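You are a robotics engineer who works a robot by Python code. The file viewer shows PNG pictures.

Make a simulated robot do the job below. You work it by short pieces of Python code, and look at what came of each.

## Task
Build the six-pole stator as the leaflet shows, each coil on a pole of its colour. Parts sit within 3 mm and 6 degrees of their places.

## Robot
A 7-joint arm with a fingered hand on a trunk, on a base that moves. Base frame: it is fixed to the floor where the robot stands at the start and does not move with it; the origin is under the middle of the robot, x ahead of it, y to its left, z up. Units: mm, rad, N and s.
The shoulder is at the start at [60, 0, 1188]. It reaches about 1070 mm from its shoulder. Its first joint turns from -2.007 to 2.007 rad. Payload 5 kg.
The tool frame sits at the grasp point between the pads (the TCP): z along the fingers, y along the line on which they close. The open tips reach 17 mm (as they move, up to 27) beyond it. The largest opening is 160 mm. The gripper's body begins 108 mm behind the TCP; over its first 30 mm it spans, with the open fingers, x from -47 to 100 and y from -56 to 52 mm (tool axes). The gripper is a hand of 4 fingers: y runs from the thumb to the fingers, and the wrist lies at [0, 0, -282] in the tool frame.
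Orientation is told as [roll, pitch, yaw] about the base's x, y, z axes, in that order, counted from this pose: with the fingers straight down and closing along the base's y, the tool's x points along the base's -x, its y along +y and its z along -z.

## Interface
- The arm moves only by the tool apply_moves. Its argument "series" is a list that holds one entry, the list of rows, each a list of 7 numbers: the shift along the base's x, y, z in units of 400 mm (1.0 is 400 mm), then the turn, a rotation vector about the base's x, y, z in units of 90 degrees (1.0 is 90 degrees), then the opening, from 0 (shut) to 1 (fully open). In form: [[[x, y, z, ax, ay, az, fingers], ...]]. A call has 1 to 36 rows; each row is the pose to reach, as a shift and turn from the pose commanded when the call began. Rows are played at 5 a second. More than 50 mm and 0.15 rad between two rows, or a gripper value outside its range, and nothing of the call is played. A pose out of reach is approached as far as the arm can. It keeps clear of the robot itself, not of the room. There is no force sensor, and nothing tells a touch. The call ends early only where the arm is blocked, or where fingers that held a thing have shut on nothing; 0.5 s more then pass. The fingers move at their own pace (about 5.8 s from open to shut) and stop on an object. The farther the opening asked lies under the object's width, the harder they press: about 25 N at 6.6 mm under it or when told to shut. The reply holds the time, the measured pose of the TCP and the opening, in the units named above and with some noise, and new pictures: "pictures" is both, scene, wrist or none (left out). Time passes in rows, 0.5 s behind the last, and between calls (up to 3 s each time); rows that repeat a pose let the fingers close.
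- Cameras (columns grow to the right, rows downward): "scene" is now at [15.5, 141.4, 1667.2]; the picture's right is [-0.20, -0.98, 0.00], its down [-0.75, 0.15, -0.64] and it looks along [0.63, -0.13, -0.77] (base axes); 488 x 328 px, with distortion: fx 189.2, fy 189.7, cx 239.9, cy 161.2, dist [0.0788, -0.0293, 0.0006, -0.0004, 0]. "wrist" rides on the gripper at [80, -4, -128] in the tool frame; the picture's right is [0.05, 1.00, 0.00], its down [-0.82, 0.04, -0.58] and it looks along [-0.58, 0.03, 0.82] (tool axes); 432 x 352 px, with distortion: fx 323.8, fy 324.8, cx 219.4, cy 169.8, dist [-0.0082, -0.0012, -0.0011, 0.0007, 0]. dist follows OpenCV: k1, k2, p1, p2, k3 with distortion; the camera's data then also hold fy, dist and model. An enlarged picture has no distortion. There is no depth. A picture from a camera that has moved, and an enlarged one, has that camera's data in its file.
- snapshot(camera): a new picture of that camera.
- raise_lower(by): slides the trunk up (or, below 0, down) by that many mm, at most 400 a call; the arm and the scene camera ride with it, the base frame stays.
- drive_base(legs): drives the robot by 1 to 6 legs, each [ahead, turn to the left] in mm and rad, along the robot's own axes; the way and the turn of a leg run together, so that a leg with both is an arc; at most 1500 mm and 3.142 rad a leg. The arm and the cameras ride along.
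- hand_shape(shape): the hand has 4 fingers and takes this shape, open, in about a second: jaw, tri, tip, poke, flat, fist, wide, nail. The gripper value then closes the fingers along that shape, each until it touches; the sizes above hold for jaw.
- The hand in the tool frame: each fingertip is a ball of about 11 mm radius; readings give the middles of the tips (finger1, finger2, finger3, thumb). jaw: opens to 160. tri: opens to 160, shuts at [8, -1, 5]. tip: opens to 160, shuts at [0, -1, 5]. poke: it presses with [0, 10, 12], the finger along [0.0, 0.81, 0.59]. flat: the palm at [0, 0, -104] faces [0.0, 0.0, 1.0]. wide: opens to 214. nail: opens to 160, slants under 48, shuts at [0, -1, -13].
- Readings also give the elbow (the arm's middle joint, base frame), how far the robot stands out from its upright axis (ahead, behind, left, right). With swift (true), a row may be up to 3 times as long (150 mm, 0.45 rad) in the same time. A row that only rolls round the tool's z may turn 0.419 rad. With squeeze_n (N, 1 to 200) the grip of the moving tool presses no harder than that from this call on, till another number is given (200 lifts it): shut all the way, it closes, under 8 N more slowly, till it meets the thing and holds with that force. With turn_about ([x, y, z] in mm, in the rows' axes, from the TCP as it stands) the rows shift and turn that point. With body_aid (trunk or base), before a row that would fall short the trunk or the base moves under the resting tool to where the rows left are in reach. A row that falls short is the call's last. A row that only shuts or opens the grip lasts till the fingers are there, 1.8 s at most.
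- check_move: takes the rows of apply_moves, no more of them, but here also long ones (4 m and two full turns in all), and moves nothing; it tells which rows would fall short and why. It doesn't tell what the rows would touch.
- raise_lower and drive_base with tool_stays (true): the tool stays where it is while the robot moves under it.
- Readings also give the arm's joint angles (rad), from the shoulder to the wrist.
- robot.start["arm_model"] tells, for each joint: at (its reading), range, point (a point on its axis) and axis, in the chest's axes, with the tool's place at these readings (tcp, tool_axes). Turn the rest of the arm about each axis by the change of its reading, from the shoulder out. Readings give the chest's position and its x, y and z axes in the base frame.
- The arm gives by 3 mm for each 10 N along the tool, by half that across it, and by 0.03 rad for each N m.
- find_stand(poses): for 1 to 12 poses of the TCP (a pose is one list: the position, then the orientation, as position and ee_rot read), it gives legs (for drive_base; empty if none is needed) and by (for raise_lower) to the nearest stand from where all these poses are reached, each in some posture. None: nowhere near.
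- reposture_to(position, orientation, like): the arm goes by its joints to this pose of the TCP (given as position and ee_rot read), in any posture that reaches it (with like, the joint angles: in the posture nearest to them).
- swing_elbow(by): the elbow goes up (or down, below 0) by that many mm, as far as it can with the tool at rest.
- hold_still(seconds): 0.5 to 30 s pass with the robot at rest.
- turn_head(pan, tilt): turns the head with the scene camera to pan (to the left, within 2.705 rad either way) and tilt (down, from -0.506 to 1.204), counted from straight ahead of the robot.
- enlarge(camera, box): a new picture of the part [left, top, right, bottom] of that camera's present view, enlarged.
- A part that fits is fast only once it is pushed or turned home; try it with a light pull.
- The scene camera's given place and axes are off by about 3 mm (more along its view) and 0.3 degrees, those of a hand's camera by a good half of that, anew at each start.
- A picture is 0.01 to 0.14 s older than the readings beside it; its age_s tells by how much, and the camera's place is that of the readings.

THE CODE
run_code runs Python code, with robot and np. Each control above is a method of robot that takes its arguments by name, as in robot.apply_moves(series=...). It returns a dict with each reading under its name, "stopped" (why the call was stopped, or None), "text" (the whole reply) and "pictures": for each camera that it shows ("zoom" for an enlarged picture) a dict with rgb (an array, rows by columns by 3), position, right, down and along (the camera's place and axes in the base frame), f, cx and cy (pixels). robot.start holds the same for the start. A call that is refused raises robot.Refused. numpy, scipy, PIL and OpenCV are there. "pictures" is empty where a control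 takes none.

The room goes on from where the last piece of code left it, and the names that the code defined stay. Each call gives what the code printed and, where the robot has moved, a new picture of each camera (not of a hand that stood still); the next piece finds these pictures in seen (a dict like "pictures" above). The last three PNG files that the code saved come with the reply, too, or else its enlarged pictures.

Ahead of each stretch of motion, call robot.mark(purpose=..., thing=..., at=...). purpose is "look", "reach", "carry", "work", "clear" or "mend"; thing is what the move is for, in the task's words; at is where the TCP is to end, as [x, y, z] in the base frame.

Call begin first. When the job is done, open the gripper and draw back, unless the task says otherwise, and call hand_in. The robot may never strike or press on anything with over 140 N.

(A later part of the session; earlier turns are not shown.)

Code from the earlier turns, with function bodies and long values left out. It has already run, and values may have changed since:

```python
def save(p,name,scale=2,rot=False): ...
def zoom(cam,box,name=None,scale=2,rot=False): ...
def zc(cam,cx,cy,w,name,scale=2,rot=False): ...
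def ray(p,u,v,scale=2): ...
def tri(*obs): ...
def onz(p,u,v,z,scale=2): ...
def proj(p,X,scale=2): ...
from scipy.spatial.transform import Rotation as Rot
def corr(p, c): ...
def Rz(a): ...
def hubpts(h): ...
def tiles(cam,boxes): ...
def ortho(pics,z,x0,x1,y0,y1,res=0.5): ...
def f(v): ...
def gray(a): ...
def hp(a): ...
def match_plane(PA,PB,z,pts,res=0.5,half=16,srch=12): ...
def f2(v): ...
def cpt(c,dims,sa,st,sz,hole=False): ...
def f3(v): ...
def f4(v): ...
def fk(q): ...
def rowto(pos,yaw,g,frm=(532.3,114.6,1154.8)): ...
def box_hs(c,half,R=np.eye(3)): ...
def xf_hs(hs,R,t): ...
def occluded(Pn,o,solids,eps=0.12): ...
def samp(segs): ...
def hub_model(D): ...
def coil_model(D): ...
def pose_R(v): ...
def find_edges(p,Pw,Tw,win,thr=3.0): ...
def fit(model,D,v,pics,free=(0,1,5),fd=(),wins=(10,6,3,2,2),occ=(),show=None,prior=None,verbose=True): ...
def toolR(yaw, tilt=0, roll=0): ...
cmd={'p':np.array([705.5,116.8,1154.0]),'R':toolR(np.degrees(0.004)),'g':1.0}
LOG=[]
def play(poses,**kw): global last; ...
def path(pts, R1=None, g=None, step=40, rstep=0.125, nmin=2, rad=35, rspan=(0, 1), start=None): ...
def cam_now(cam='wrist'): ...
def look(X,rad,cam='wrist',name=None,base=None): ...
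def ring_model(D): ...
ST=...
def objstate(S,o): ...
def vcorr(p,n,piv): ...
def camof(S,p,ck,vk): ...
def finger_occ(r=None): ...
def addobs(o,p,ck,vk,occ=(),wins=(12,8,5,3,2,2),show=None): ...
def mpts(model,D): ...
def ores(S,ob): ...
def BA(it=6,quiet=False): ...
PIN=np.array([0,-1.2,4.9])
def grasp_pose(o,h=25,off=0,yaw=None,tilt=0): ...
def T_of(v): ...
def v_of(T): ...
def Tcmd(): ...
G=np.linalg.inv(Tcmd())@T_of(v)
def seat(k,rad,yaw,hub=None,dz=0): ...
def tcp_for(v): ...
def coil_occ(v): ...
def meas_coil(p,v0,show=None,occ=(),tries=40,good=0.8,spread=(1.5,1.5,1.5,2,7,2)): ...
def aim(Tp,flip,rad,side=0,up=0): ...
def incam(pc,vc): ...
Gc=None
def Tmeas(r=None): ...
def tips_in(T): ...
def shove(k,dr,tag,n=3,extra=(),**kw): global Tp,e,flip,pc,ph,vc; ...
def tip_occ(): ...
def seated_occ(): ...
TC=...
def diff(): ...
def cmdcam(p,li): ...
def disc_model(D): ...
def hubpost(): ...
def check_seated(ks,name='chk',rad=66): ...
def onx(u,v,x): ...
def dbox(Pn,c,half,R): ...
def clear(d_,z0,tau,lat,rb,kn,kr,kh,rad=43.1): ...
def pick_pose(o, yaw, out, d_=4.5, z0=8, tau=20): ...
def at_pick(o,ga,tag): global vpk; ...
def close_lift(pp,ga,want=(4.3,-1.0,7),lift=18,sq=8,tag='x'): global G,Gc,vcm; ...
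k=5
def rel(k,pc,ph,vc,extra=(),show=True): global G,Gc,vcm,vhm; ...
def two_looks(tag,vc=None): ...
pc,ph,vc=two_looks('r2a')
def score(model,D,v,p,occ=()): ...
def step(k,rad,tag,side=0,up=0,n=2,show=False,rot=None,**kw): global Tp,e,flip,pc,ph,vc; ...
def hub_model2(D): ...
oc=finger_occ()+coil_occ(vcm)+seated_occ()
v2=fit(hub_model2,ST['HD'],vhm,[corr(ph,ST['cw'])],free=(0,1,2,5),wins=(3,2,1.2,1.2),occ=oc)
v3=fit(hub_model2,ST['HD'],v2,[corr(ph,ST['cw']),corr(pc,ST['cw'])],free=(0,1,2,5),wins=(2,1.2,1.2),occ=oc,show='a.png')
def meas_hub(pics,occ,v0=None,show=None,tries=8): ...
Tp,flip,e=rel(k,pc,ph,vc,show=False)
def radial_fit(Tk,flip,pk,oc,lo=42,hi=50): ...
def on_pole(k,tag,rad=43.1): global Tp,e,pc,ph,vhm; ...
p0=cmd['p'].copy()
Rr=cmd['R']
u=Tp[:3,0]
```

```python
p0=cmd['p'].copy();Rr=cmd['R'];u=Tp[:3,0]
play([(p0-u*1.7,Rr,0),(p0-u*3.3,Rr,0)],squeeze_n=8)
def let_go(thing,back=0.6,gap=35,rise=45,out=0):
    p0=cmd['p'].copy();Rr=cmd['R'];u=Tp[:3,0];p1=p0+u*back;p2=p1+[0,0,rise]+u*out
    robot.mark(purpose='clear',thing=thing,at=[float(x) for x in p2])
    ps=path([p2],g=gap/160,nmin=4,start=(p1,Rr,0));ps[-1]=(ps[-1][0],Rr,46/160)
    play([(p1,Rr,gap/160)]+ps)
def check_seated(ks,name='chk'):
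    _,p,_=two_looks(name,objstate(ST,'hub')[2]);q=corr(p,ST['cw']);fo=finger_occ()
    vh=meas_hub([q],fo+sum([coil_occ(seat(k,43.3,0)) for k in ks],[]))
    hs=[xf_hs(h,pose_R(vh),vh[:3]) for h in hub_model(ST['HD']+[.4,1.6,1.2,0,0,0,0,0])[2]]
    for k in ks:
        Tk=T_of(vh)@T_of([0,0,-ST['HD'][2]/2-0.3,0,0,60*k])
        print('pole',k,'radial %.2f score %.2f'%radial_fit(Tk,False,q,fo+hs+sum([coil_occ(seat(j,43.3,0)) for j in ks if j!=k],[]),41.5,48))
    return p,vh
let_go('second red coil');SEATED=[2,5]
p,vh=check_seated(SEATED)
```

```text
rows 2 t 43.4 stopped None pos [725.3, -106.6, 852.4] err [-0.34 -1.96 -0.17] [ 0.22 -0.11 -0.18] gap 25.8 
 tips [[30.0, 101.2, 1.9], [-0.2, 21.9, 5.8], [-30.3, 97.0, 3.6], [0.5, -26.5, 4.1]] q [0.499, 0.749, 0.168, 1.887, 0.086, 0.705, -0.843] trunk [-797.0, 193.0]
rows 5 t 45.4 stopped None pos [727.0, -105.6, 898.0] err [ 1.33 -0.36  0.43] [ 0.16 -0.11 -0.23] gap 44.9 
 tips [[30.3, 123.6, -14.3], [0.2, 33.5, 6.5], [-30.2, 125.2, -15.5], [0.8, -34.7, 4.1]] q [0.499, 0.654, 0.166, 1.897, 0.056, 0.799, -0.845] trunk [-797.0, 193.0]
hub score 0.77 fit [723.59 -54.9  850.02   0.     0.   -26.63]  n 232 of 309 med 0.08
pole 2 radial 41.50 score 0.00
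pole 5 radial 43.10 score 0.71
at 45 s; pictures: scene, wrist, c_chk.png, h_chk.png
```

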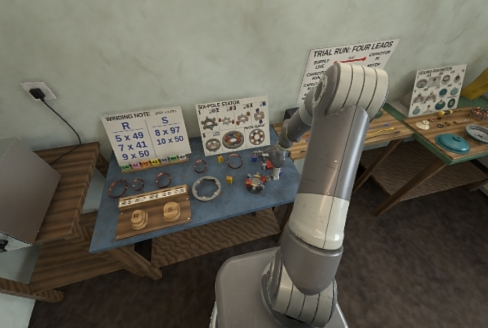

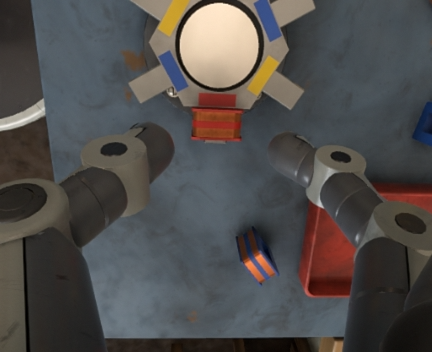

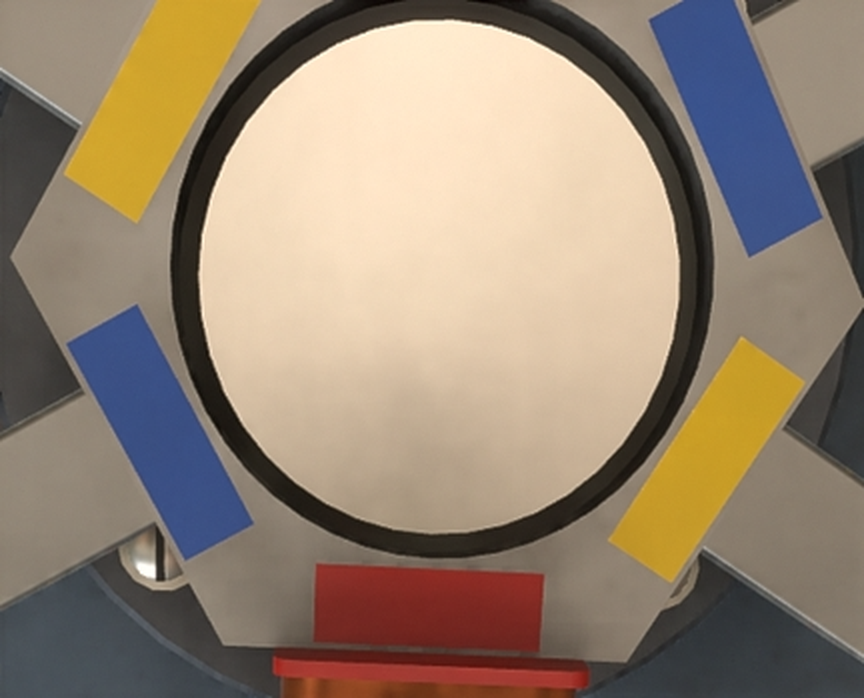

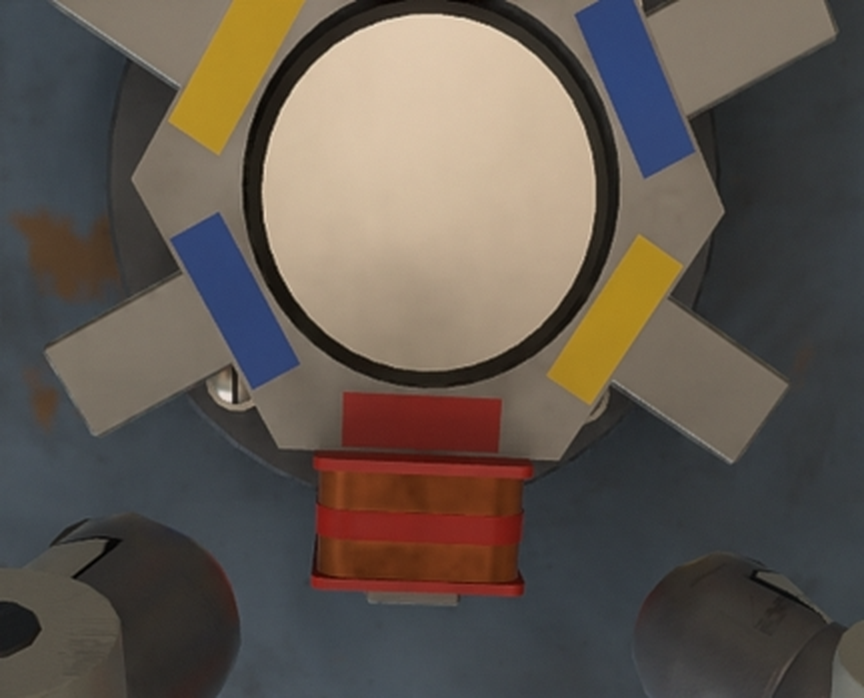

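```python
addobs('hub',p,'cw','w%d'%len(LOG),finger_occ()+seated_occ(),wins=(20,12,8,4,2,2))
BA(3,quiet=['cw','zt','hub','y1','y2','CD','HD'])
def setTC():
    global TC
    q0=corr(robot.start['pictures']['wrist'],ST['cw']);T0=np.eye(4);T0[:3,:3]=np.stack([q0['right'],q0['down'],q0['along']],1);T0[:3,3]=q0['position']
    TC=np.linalg.inv(Tmeas(robot.start))@T0
old=np.linalg.inv(TC)@np.r_[PIN,1];setTC();print('pinch shift',(TC@old)[:3]-PIN)
gp,gR,ga=pick_pose('y1',-17,+1,d_=5.3,z0=10,tau=20);gp=gp-Rz(ga)[:,1]*1.0
robot.mark(purpose='reach',thing='first yellow coil',at=[float(x) for x in gp])
play(path([[gp[0],gp[1],900],gp],gR,46/160,step=36,rspan=(0,0.85),rad=35))
pp=at_pick('y1',ga,'y1')
```

```text
hub w27 fit [723.57 -54.9  849.99   0.     0.   -26.59]  n 255 of 345 med 0.18
cw [-0.09 -0.13 -0.09 -0.1  -1.69 -3.69] +- [0.04 0.06 0.08 0.41 0.79 1.3 ]
zt [800.83] +- [1.41]
HD [55.77 13.36 21.52 34.17 21.99 25.91  0.64 33.43] +- [0.07 0.03 0.08 0.05 0.04 0.04 0.03 0.05]
CD [18.13 30.15 38.08 14.73 22.77  1.59] +- [0.03 0.05 0.06 0.03 0.05 0.02]
hub [723.41 -56.53 852.65 -26.47] +- [0.41 0.42 1.4  0.09]
y1 [776.49  77.2  -17.49] +- [0.48 0.48 0.13]
y2 [932.22 106.59  14.52] +- [0.65 0.69 0.23]
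[('b1', 's1', 0.22), ('hub', 'w4', 0.17), ('hub', 'w5', 0.15), ('r2', 'w18', 0.17), ('b2', 'w18', 0.1), ('hub', 'w18', 0.17), ('hub', 'w21', 0.29), ('hub', 'w27', 0.23)]
pinch shift [-0.2  -0.3  -2.22]
rows 17 t 49.2 stopped None pos [783.3, 75.8, 834.0] err [ 0.15  0.66 -0.47] [ 0.22  0.18 -0.2 ] gap 45.2 
 tips [[30.3, 123.6, -14.3], [0.0, 34.0, 6.5], [-30.2, 125.2, -15.5], [0.3, -35.7, 4.2]] q [0.161, 1.03, 0.33, 1.407, -0.485, 1.244, -1.463] trunk [-797.0, 193.0]
score 0.99 tries 1 fit [775.58  76.85 820.8    0.03   0.04 -17.53]  n 142 of 136 med 0.09
pinch in coil frame [ 4.06 -0.38  9.43] pinch axis [0.   1.   0.04]
at 49 s; pictures: scene, wrist, p_y1.png, a.png
```

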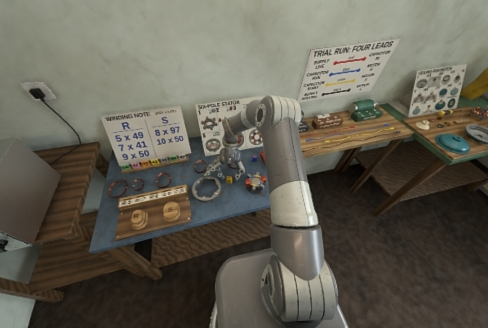

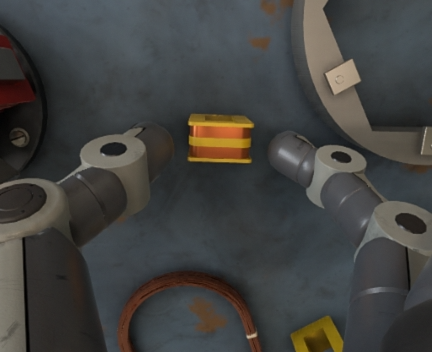

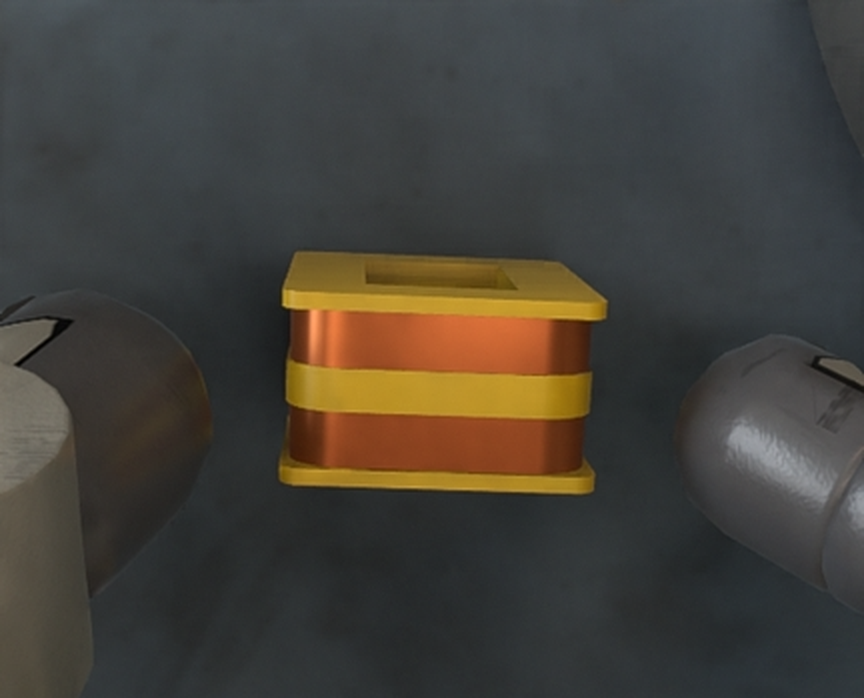

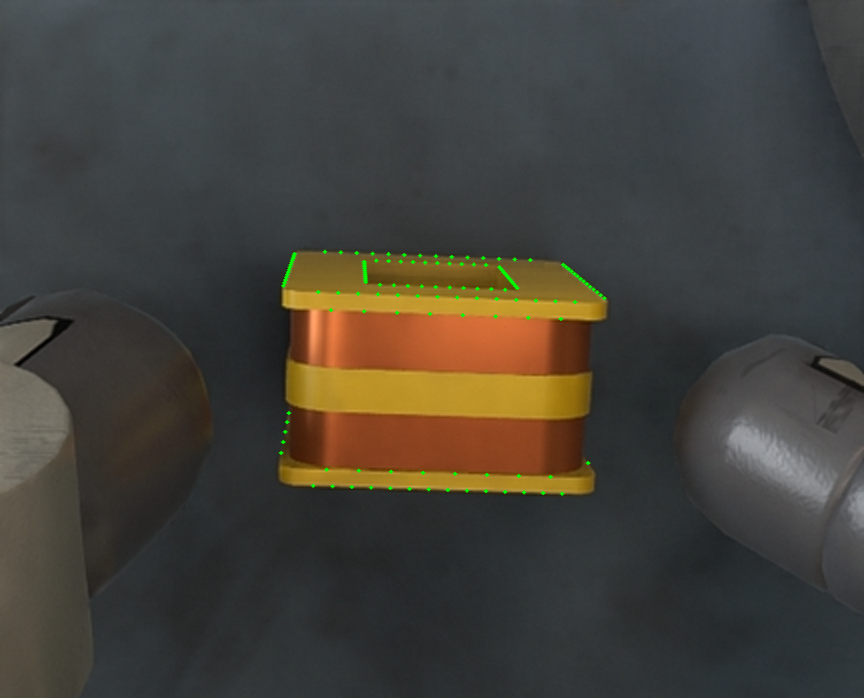

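```python
pk=look(objstate(ST,'y2')[2][:3],35,name='w_y2b')
close_lift(pp,ga,want=(4.8,-0.7,9.2),tag='y1')
k=0
def carry(k,yaw,thing,tag,ztop=890,via=(),rad=68.5,step_=30):
    global Tp,flip,e,pc,ph,vc
    Tt=np.linalg.inv(G);pin=(Tt@np.r_[PIN,1])[:3]
    assert abs(pin[0])<7 and pin[2]<14 and last['finger_gap']>20,'grip differs'
    tp,tR=tcp_for(seat(k,rad,yaw))
    robot.mark(purpose='carry',thing=thing,at=[float(x) for x in tcp_for(seat(k,43.1,yaw))[0]])
    p0=cmd['p'];u=Rz(ST['hub'][3]+60*k)[:,0]
    play(path([[p0[0],p0[1],ztop]]+[[*v,ztop] for v in via]+[np.r_[(tp+u*16)[:2],ztop],tp+u*9,tp],tR,0.0,step=step_,rspan=(0.08,0.85),rad=28))
    pc,ph,vc=two_looks(tag)
    Tp,flip,e=rel(k,pc,ph,vc);diff()
carry(k,-26,'first yellow coil','y1a',ztop=895)
```

```text
rows 5 t 51.7 stopped None pos [784.0, 75.1, 851.7] err [ 0.24  0.49 -0.54] [ 0.2   0.13 -0.2 ] gap 26.4 
 tips [[30.3, 103.8, 1.6], [0.0, 21.5, 6.5], [-30.5, 104.0, 0.1], [0.1, -26.0, 4.1]] q [0.166, 1.0, 0.333, 1.412, -0.487, 1.272, -1.473] trunk [-797.0, 193.0]
score 0.93 tries 1 fit [776.16  77.3  837.6   -0.56  -0.97 -17.11]  n 130 of 130 med 0.06
pinch in coil frame [ 4.89 -0.45  9.25] pinch axis [0.01 1.   0.05]
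rows 12 t 54.7 stopped None pos [790.4, -88.9, 856.4] err [-0.52  0.68  0.63] [ 0.05  0.11 -0.32] gap 26.4 
 tips [[30.3, 99.3, 2.6], [0.0, 21.5, 6.5], [-30.6, 94.6, 3.7], [0.1, -26.0, 4.1]] q [0.396, 1.021, 0.271, 1.335, -0.485, 1.363, -1.642] trunk [-797.0, 193.0]
hub score 0.8 fit [722.86 -54.87 852.57   0.     0.   -26.73]  n 135 of 306 med 0.13
score 0.93 tries 1 fit [783.52 -85.27 842.34   0.11   0.01 -26.58]  n 135 of 130 med 0.1
>> coil in pole frame: radial,side,up,roll,pitch,yaw [67.85  0.13  0.53  0.11  0.01  0.15] | slip [ 0.04 -0.01 -0.07  0.08 -0.03 -0.01]
   tcp seen [74.48  0.66 14.47] minus cmd [-0.69  0.15  0.59] pinch [72.71 -0.3   9.85]
at 55 s; pictures: scene, wrist, h_y1a.png, a.png, b.png
```

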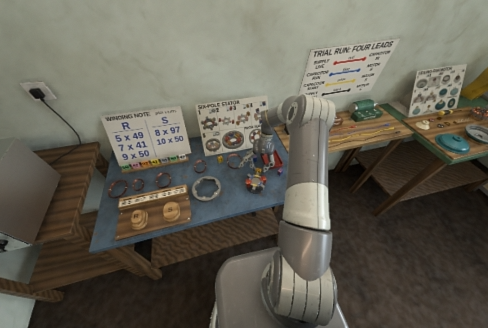

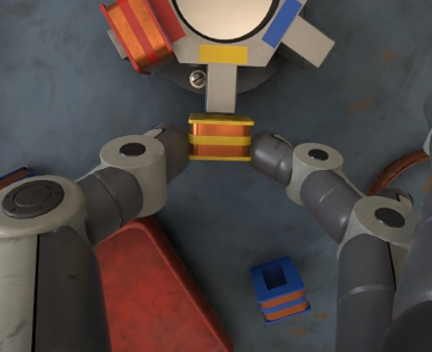

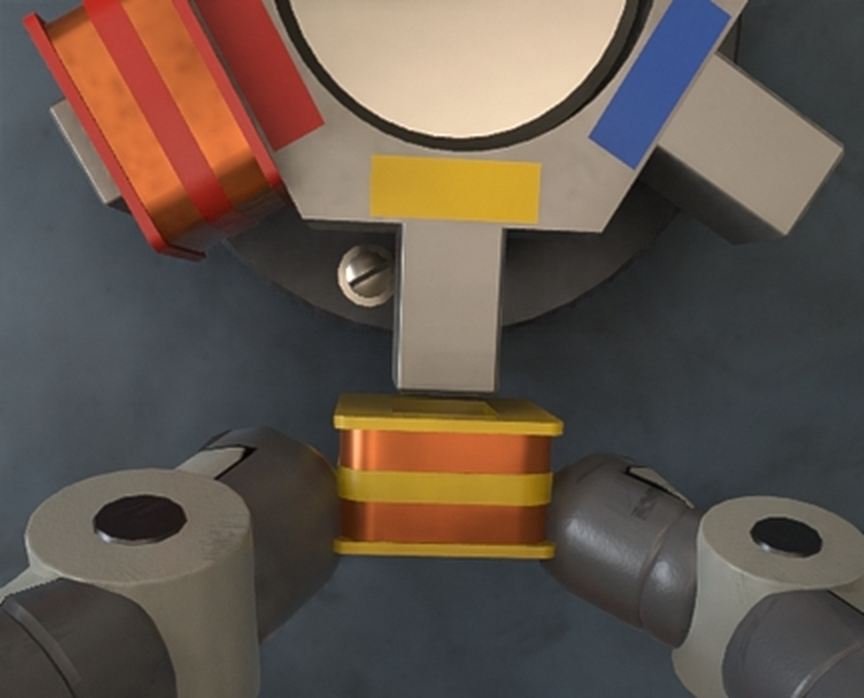

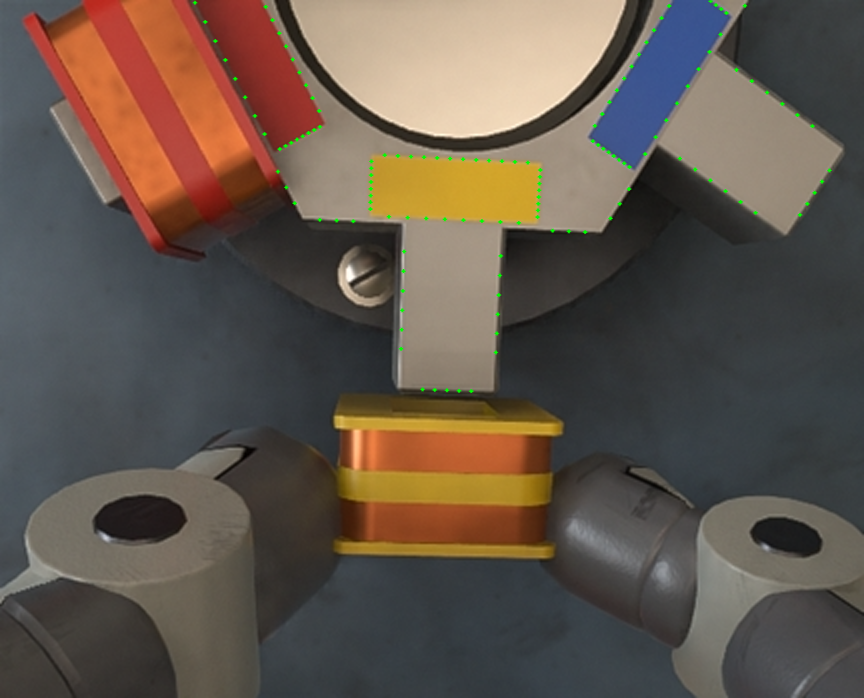

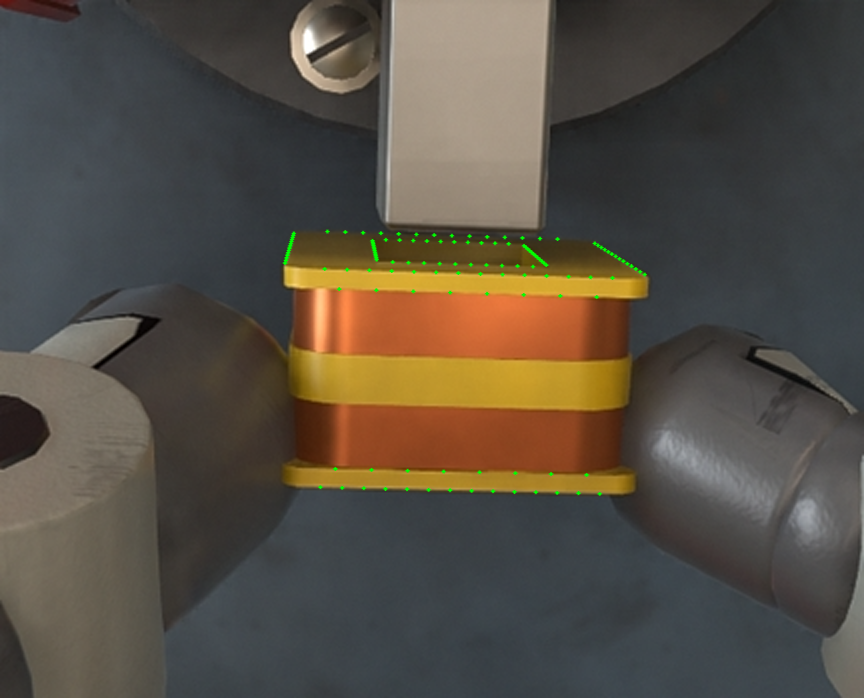

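```python
pk=look(objstate(ST,'b1')[2][:3],35,name='w_b1b');addobs('b1',pk,'cw','w%d'%len(LOG),wins=(20,12,8,3,2,2))
def on_pole(k,tag,rad=43.1):
    global Tp,e,pc,ph,vhm,rs
    pc,ph,vc=two_looks(tag,v_of(Tp@T_of([rad,0,0,0,0,180*flip])))
    vhm=meas_hub([corr(ph,ST['cw'])],finger_occ()+coil_occ(vc)+seated_occ());Tp=T_of(vhm)@T_of([0,0,-ST['HD'][2]/2,0,0,60*k])
    e=v_of(np.linalg.inv(Tp)@T_of(vc)@np.linalg.inv(incam(pc,vc))@Gc@T_of([0,0,0,0,0,180*flip]))
    hs=[xf_hs(h,pose_R(vhm),vhm[:3]) for h in hub_model(ST['HD']+[.4,1.6,1.2,0,0,0,0,0])[2]]
    rs=radial_fit(Tp,flip,corr(ph,ST['cw']),tip_occ()+hs+seated_occ(),rad-2,rad+7)
    print('>> by the hand',e,'| coil seen at radial %.2f (score %.2f)'%rs);diff()
def insert(k,thing,tag):
    assert np.abs(e[1:3]).max()<1.0 and np.abs(e[3:]).max()<1.0
    robot.mark(purpose='work',thing=thing,at=[float(x) for x in aim(Tp,flip,43.1)[0]])
    P=lambda r_: (cmd['p']+Tp[:3,:3]@(np.array([r_,0,0])-e[:3]),cmd['R'],0.0)
    play([P(max(e[0]-1.5,65)),P(63.3),P(60.5)])
    on_pole(k,tag+'1',60.5)
    if e[0]<61.6 and abs(rs[0]-e[0])<0.9:
        play(path([cmd['p']+Tp[:3,:3]@((np.array([41.5,0,0])-e[:3])*[1,.6,.6])],nmin=6))
        on_pole(k,tag+'2')
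insert(k,'first yellow coil','y1b')
```

```text
b1 w30 fit [897.84 -91.55 820.16   0.     0.    -6.47]  n 143 of 148 med 0.11
rows 3 t 55.8 stopped None pos [783.8, -87.4, 855.3] err [-0.5  -1.01  0.06] [ 0.05  0.11 -0.32] gap 26.4 
 tips [[30.3, 99.3, 2.6], [0.0, 21.5, 6.5], [-30.6, 94.6, 3.7], [0.1, -26.0, 4.1]] q [0.4, 1.009, 0.272, 1.365, -0.476, 1.34, -1.632] trunk [-797.0, 193.0]
hub score 0.71 fit [723.6  -56.48 852.88   0.     0.   -26.68]  n 155 of 310 med 0.11
>> by the hand [60.91 -0.14 -0.32 -0.02  0.05  0.06] | coil seen at radial 60.90 (score 0.63)
   tcp seen [67.55  0.4  13.61] minus cmd [-0.27 -0.01  0.26] pinch [65.77 -0.56  8.99]
rows 6 t 57.2 stopped None pos [767.7, -78.4, 856.7] err [ 0.71 -0.8   1.27] [-0.05 -0.1  -0.26] gap 26.4 
 tips [[30.3, 99.3, 2.6], [0.0, 21.5, 6.5], [-30.6, 94.6, 3.7], [0.1, -26.0, 4.1]] q [0.405, 0.969, 0.279, 1.449, -0.457, 1.283, -1.602] trunk [-797.0, 193.0]
hub score 0.81 fit [722.74 -55.62 852.59   0.     0.   -26.64]  n 190 of 291 med 0.08
>> by the hand [42.84 -0.21  0.44  0.07 -0.09  0.01] | coil seen at radial 43.05 (score 0.66)
   tcp seen [49.44  0.31 14.39] minus cmd [ 1.04 -0.26  0.85] pinch [47.68 -0.64  9.77]
at 57 s; pictures: scene, wrist, h_y1b1.png, c_y1b2.png, h_y1b2.png
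```

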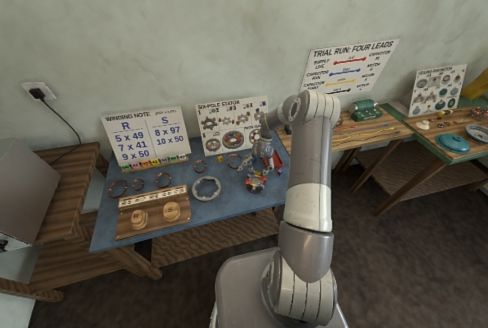

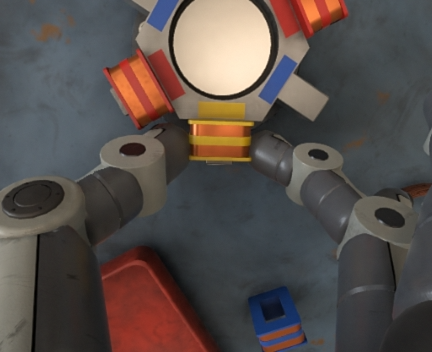

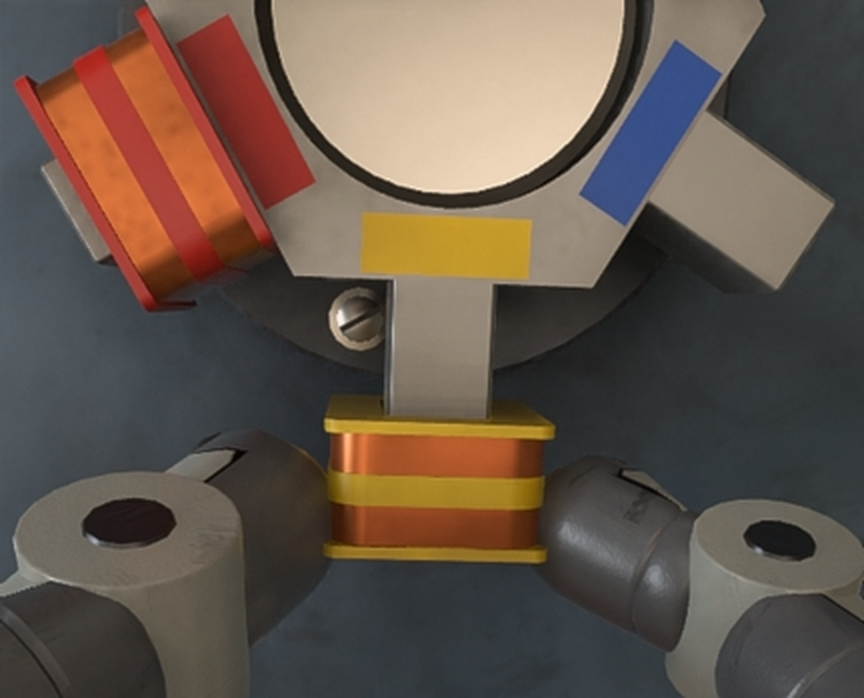

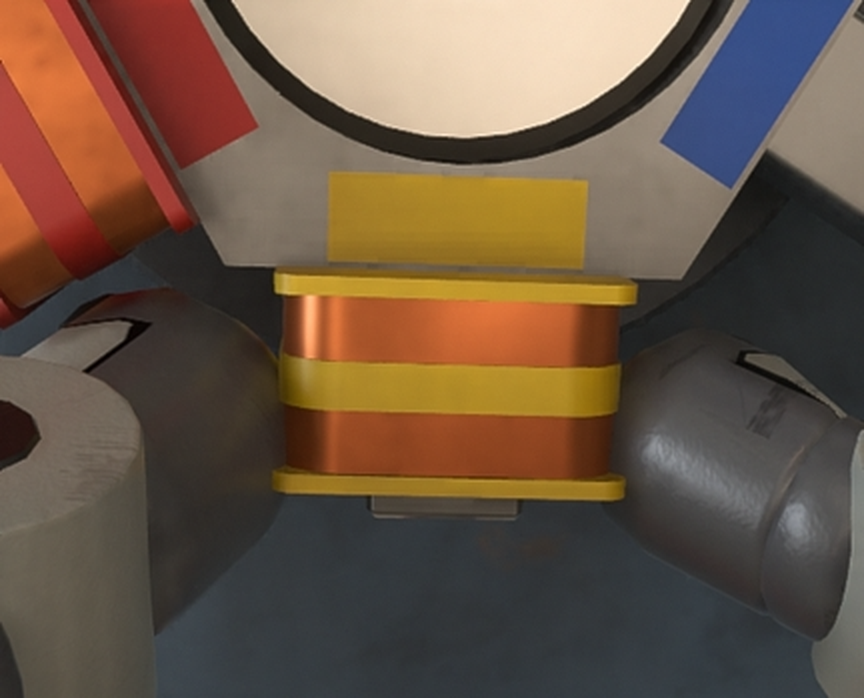

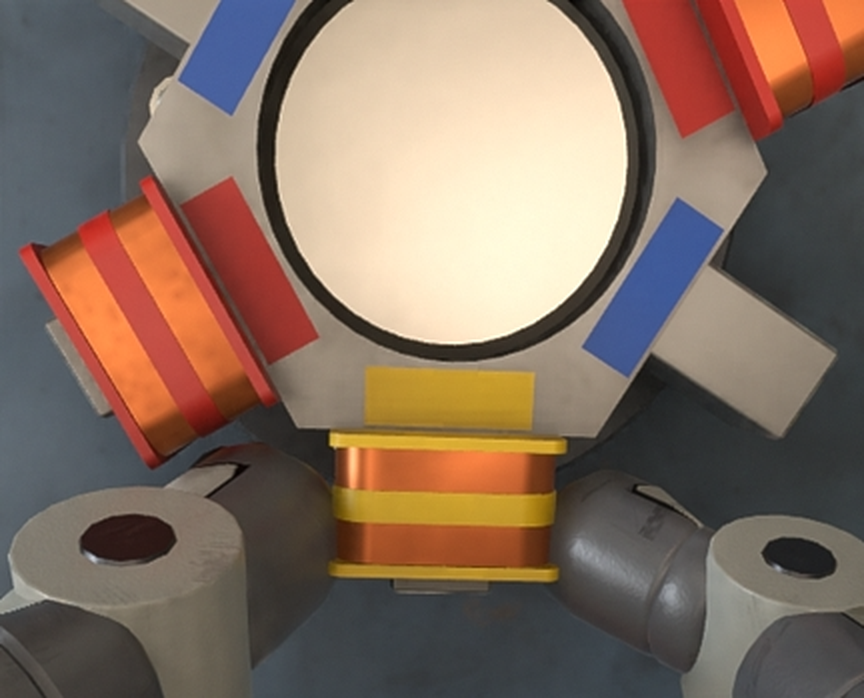

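```python
let_go('first yellow coil',back=1.0,gap=33,rise=45,out=10);SEATED=[2,5,0]
p,vh=check_seated(SEATED)
```

```text
rows 5 t 59.1 stopped None pos [776.0, -80.8, 901.3] err [-0.83  1.73  0.87] [ 0.02 -0.07 -0.22] gap 45.6 
 tips [[30.5, 125.1, -14.8], [-0.4, 32.8, 6.6], [-29.3, 123.4, -12.9], [0.1, -36.2, 4.1]] q [0.407, 0.915, 0.283, 1.417, -0.478, 1.391, -1.642] trunk [-797.0, 193.0]
hub score 0.68 fit [723.34 -55.73 852.53   0.     0.   -26.69]  n 192 of 297 med 0.1
pole 2 radial 43.10 score 0.36
pole 5 radial 43.15 score 0.47
pole 0 radial 43.20 score 0.59
at 59 s; pictures: scene, wrist, c_chk.png, h_chk.png
```

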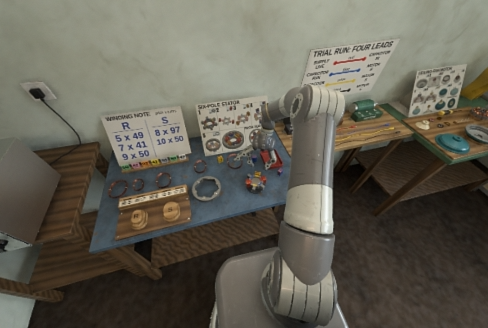

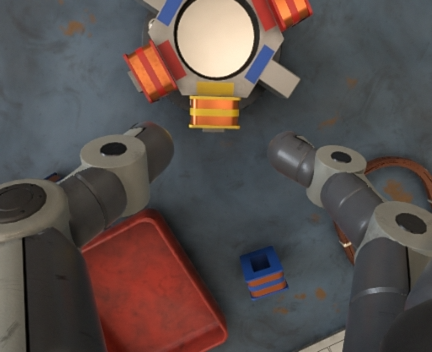

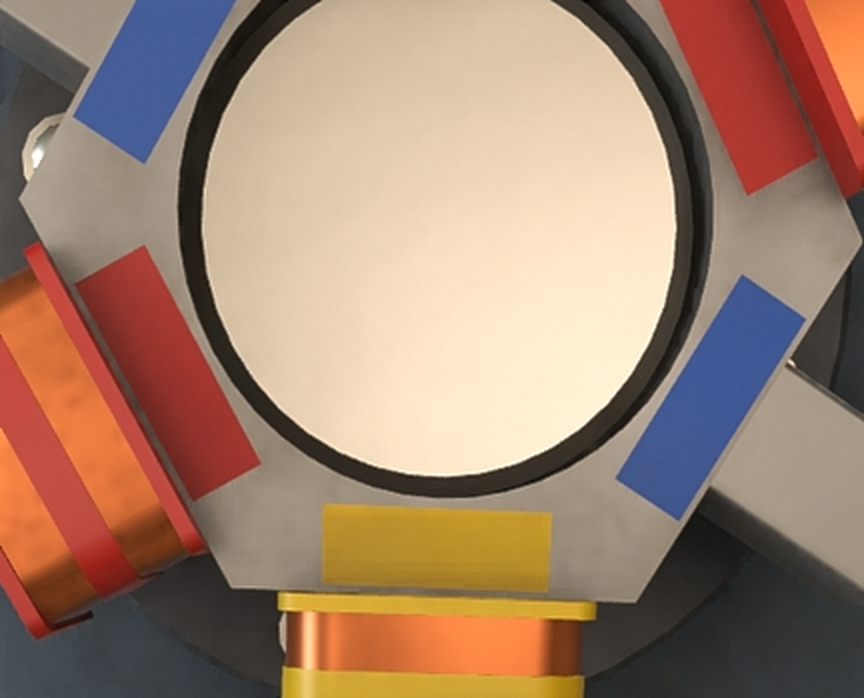

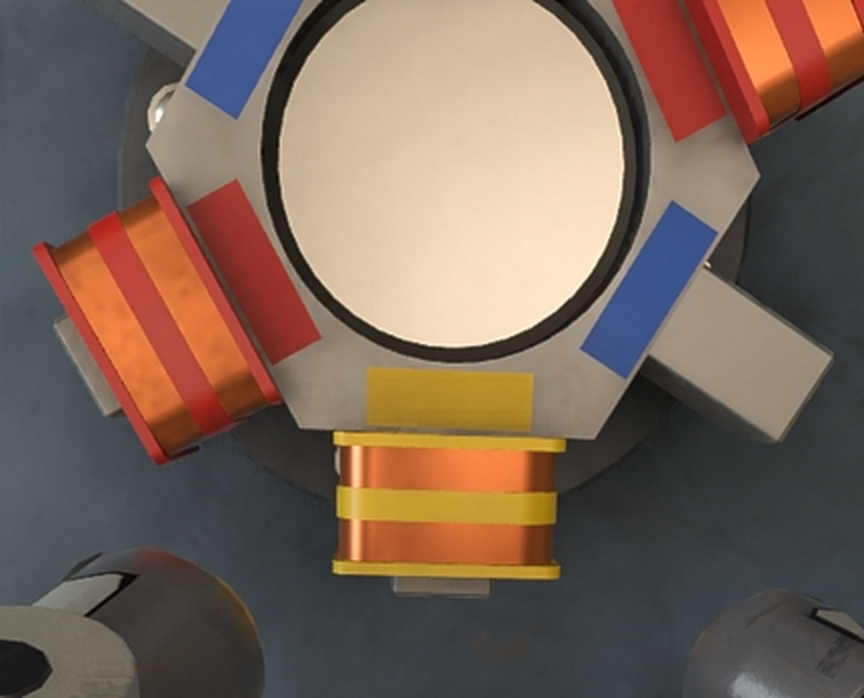

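```python
def chk(poses):
    rows=[[float(x) for x in list((np.array(p)-cmd['p'])/400)+list(Rot.from_matrix(R@cmd['R'].T).as_rotvec()/(np.pi/2))+[0.3]] for p,R in poses]
    t=robot.check_move(series=[rows])['text'];print(t);return t.startswith('every row')
gp,gR,ga=pick_pose('y2',14,-1,d_=5.0,z0=9.5,tau=20);gp=gp-Rz(ga)[:,1]*1.0
ok=chk([(gp+[0,0,60],gR),(gp,gR),(gp+[0,0,60],gR),([645,-15,900],toolR(-26.5,-20,2)),([656,-23,856],toolR(-26.5,-20,2))])
if ok:
    robot.mark(purpose='reach',thing='second yellow coil',at=[float(x) for x in gp])
    play(path([[gp[0]-12,gp[1]-3,900],gp],gR,46/160,step=36,rspan=(0,0.85),rad=35))
    pp=at_pick('y2',ga,'y2')
```

```text
every row is in reach
fingertips at the last pose, as now bent (base frame): [[682.0, 103.0, 863.0], [673.0, 6.0, 852.0], [732.0, 76.0, 883.0], [641.0, -55.0, 851.0]]
rows 14 t 62.4 stopped None pos [925.6, 104.4, 834.6] err [-0.14 -0.56  0.63] [-0.19  0.06 -0.04] gap 45.6 
 tips [[29.6, 123.7, -14.5], [0.6, 34.1, 6.3], [-30.6, 125.2, -14.4], [0.1, -36.2, 4.1]] q [0.115, 0.965, 0.326, 1.548, -0.586, 0.407, -1.457] trunk [-797.0, 193.0]
score 0.91 tries 1 fit [930.05 106.7  820.22   0.17  -0.12  14.98]  n 158 of 159 med 0.13
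pinch in coil frame [-3.8  -1.98  8.93] pinch axis [0.   1.   0.03]
at 62 s; pictures: scene, wrist, p_y2.png, a.png
```

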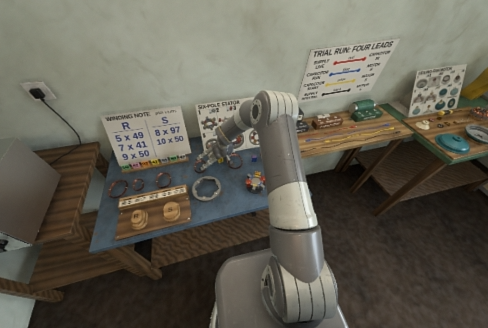

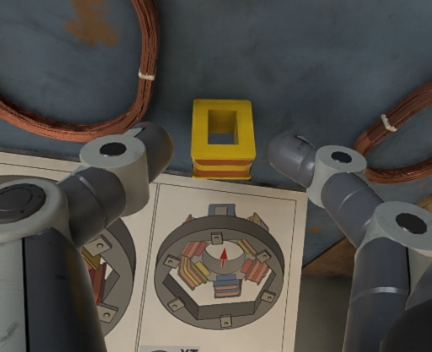

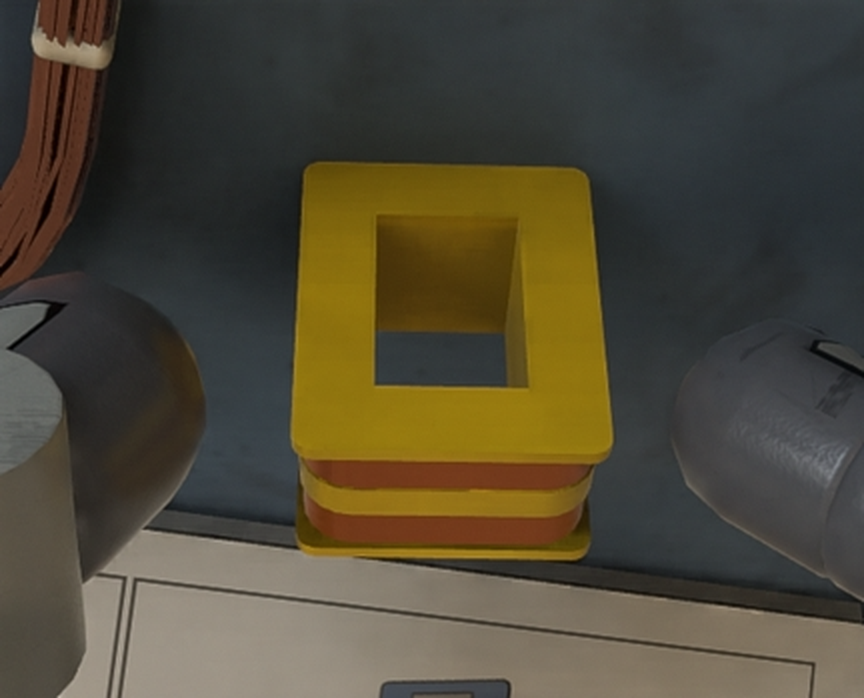

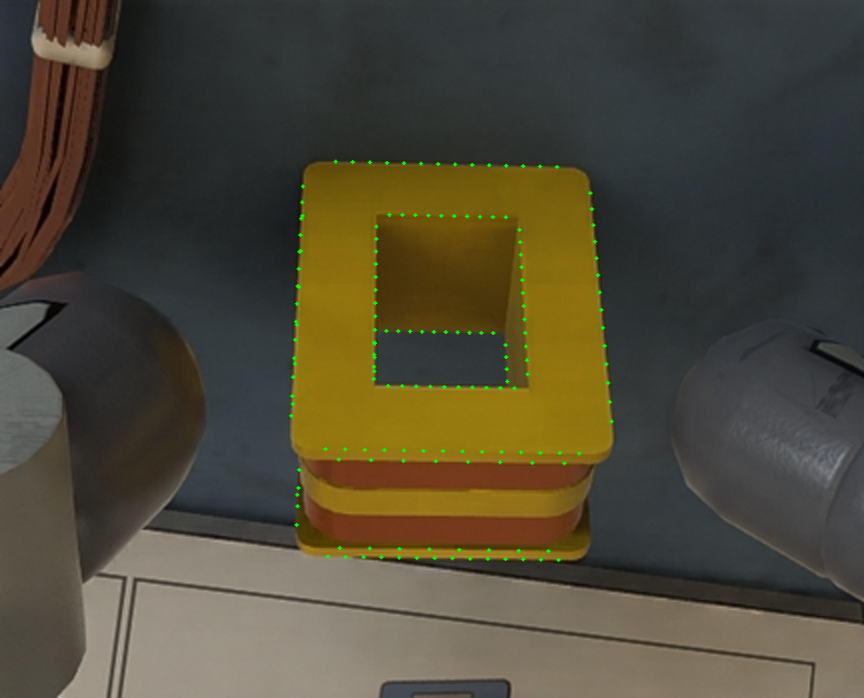

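```python
close_lift(pp,ga,want=(-4.9,-0.6,9.2),tag='y2')
k=3
carry(k,-26,'second yellow coil','y2a',ztop=902,via=[(715,40)],step_=36)
```

```text
rows 5 t 64.8 stopped None pos [924.5, 105.4, 853.2] err [ 0.17 -0.62  0.96] [-0.19  0.06 -0.04] gap 26.4 
 tips [[29.5, 101.0, 2.0], [-0.1, 22.3, 5.8], [-30.5, 100.0, 2.5], [0.1, -26.2, 4.5]] q [0.124, 0.929, 0.34, 1.564, -0.585, 0.433, -1.468] trunk [-797.0, 193.0]
score 0.94 tries 1 fit [932.08 106.74 839.08  -0.12   0.29  14.55]  n 147 of 141 med 0.14
pinch in coil frame [-5.03 -0.37  8.22] pinch axis [-0.    1.    0.03]
rows 16 t 68.4 stopped None pos [656.8, -20.9, 855.0] err [0.43 1.5  0.25] [-0.15 -0.16  0.05] gap 26.3 
 tips [[30.8, 95.6, 4.5], [-0.1, 22.3, 5.8], [-30.1, 95.5, 3.9], [0.1, -26.2, 4.5]] q [-0.45, 0.579, -0.428, 2.449, -0.307, -0.202, -0.565] trunk [-797.0, 193.0]
hub score 0.75 fit [721.76 -56.22 853.39   0.     0.   -26.67]  n 245 of 260 med 0.1
score 0.98 tries 1 fit [661.68 -26.13 842.56  -0.18  -0.27 -26.43]  n 144 of 139 med 0.12
>> coil in pole frame: radial,side,up,roll,pitch,yaw [67.19  0.08 -0.07  0.18  0.27  0.24] | slip [ 0.05  0.04  0.01 -0.04 -0.08 -0.02]
   tcp seen [74.01 -0.55 12.75] minus cmd [-1.21  0.12 -0.1 ] pinch [72.29  0.49  8.12]
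at 68 s; pictures: scene, wrist, h_y2a.png, a.png, b.png
```

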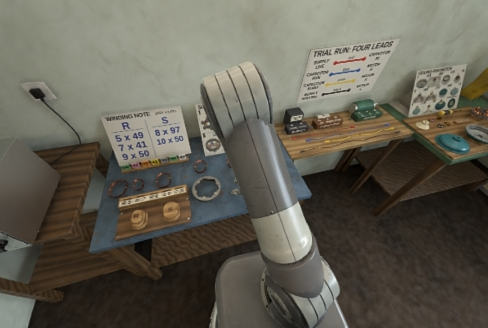

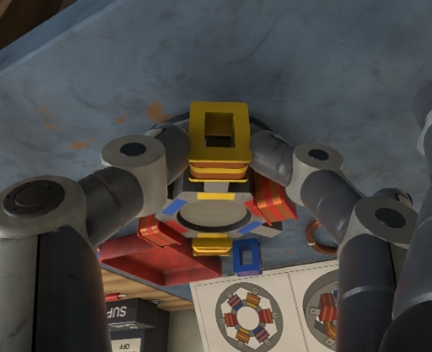

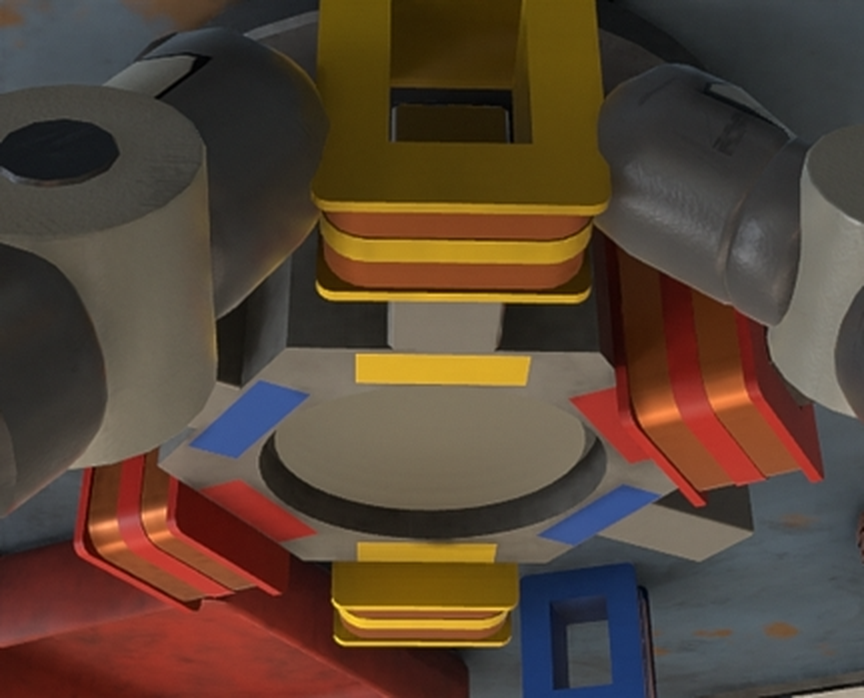

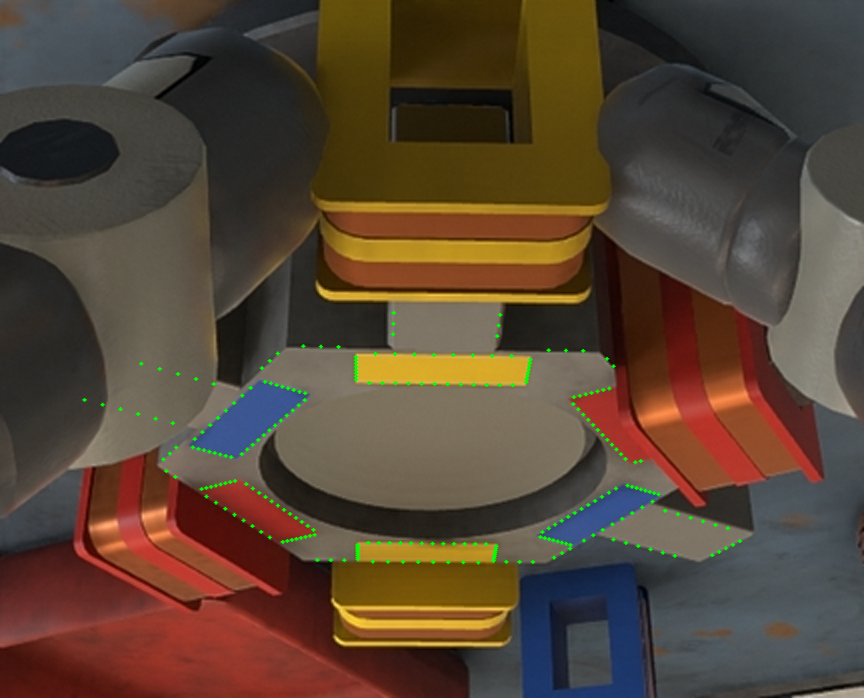

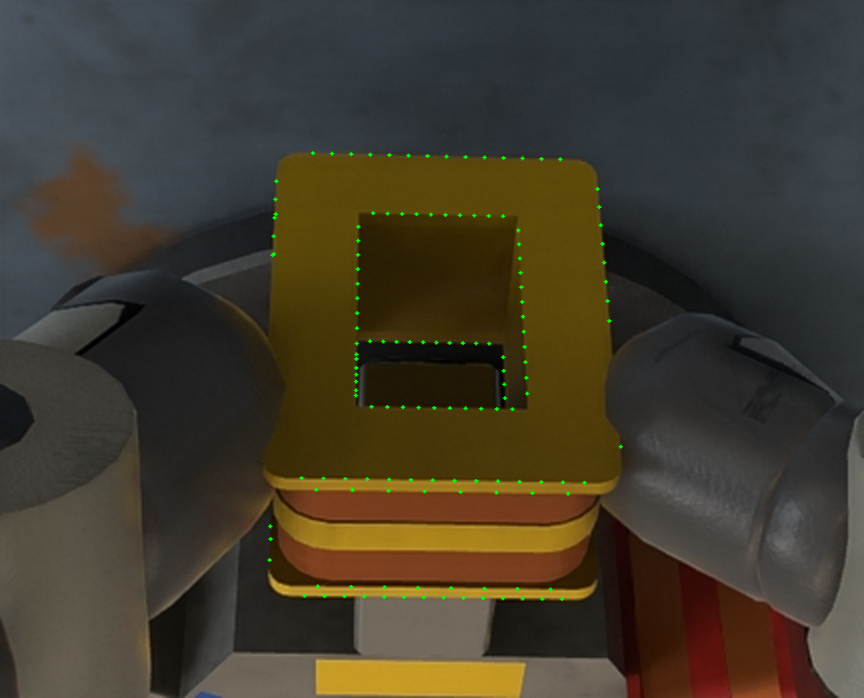

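```python
insert(k,'second yellow coil','y2b')
if rs[0]<43.5 and e[0]<43.6:
    let_go('second yellow coil',back=1.0,gap=33,rise=45,out=10);SEATED=[2,5,0,3]
    p,vh=check_seated(SEATED)
```

```text
rows 3 t 69.1 stopped None pos [661.9, -25.0, 855.2] err [-0.48  0.33  0.38] [-0.15 -0.16  0.05] gap 26.3 
 tips [[30.8, 95.6, 4.5], [-0.1, 22.3, 5.8], [-30.1, 95.5, 3.9], [0.1, -26.2, 4.5]] q [-0.428, 0.583, -0.417, 2.438, -0.321, -0.197, -0.569] trunk [-797.0, 193.0]
hub score 0.76 fit [722.84 -54.97 852.52   0.     0.   -26.24]  n 242 of 252 med 0.11
>> by the hand [63.09  0.47 -0.49  0.23  0.28 -0.07] | coil seen at radial 63.95 (score 0.53)
   tcp seen [69.91 -0.21 12.32] minus cmd [ 1.37  0.52 -0.6 ] pinch [68.2   0.85  7.7 ]
at 69 s; pictures: scene, wrist, c_y2b1.png, h_y2b1.png
```

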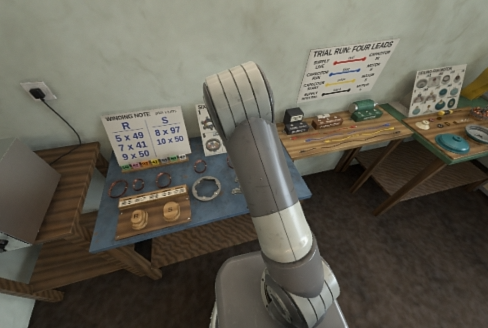

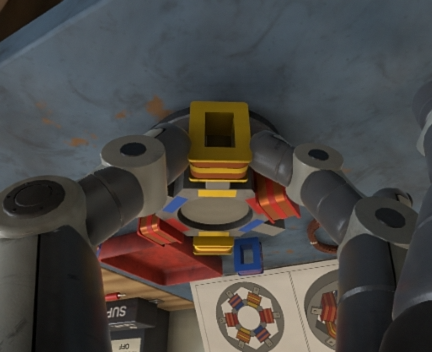

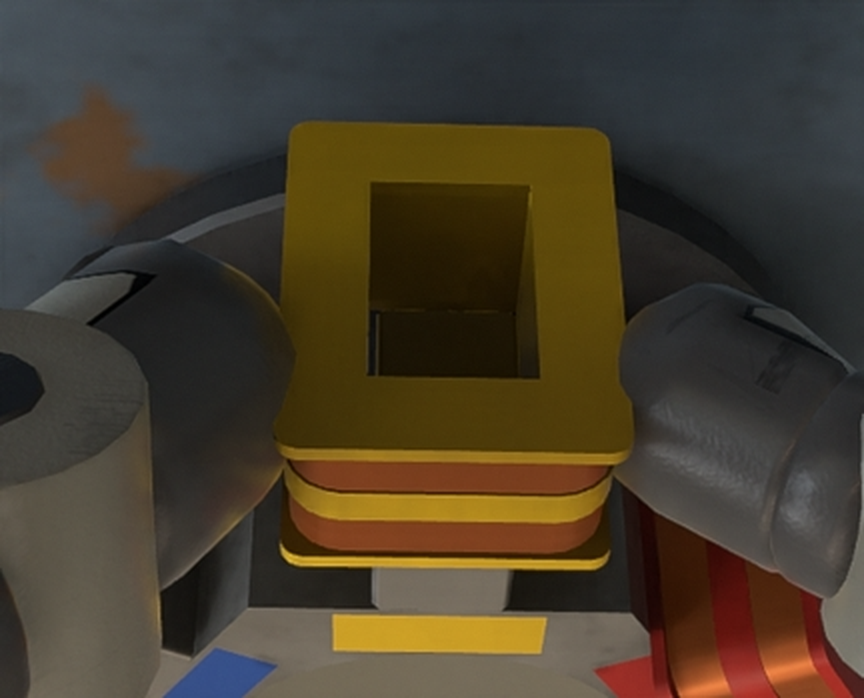

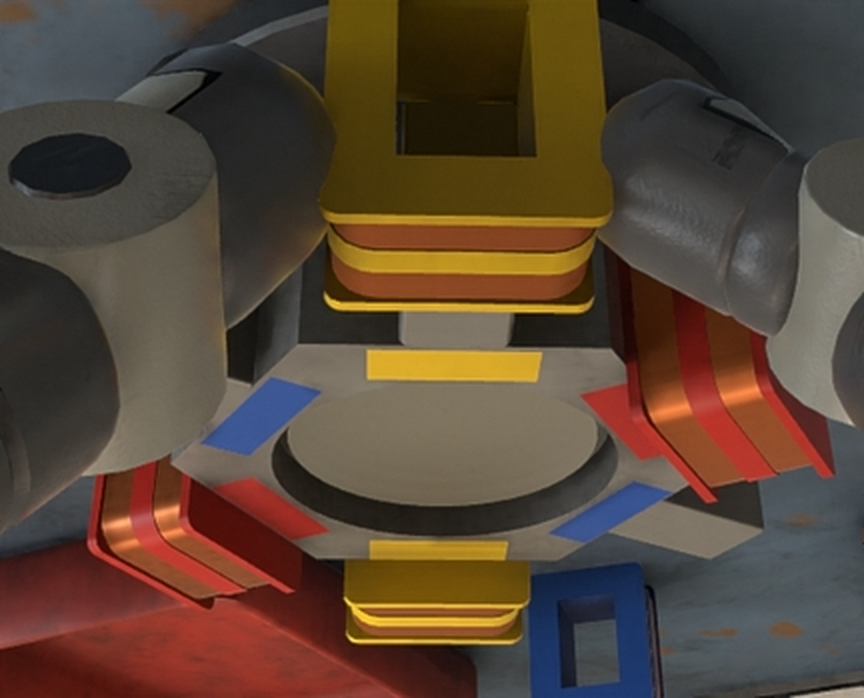

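```python
Tp,flip,e=rel(k,pc,ph,v_of(Tp@T_of([63.5,0,0,0,0,180*flip])))
```

```text
hub score 0.75 fit [722.83 -54.97 852.52   0.     0.   -26.24]  n 244 of 254 med 0.11
score 0.95 tries 1 fit [665.85 -27.33 841.35  -0.09  -0.11 -26.18]  n 134 of 128 med 0.14
>> coil in pole frame: radial,side,up,roll,pitch,yaw [63.33  0.41 -0.41  0.09  0.11  0.06] | slip [-0.25  0.06  0.09  0.14  0.17  0.13]
at 69 s; pictures: a.png, b.png
```

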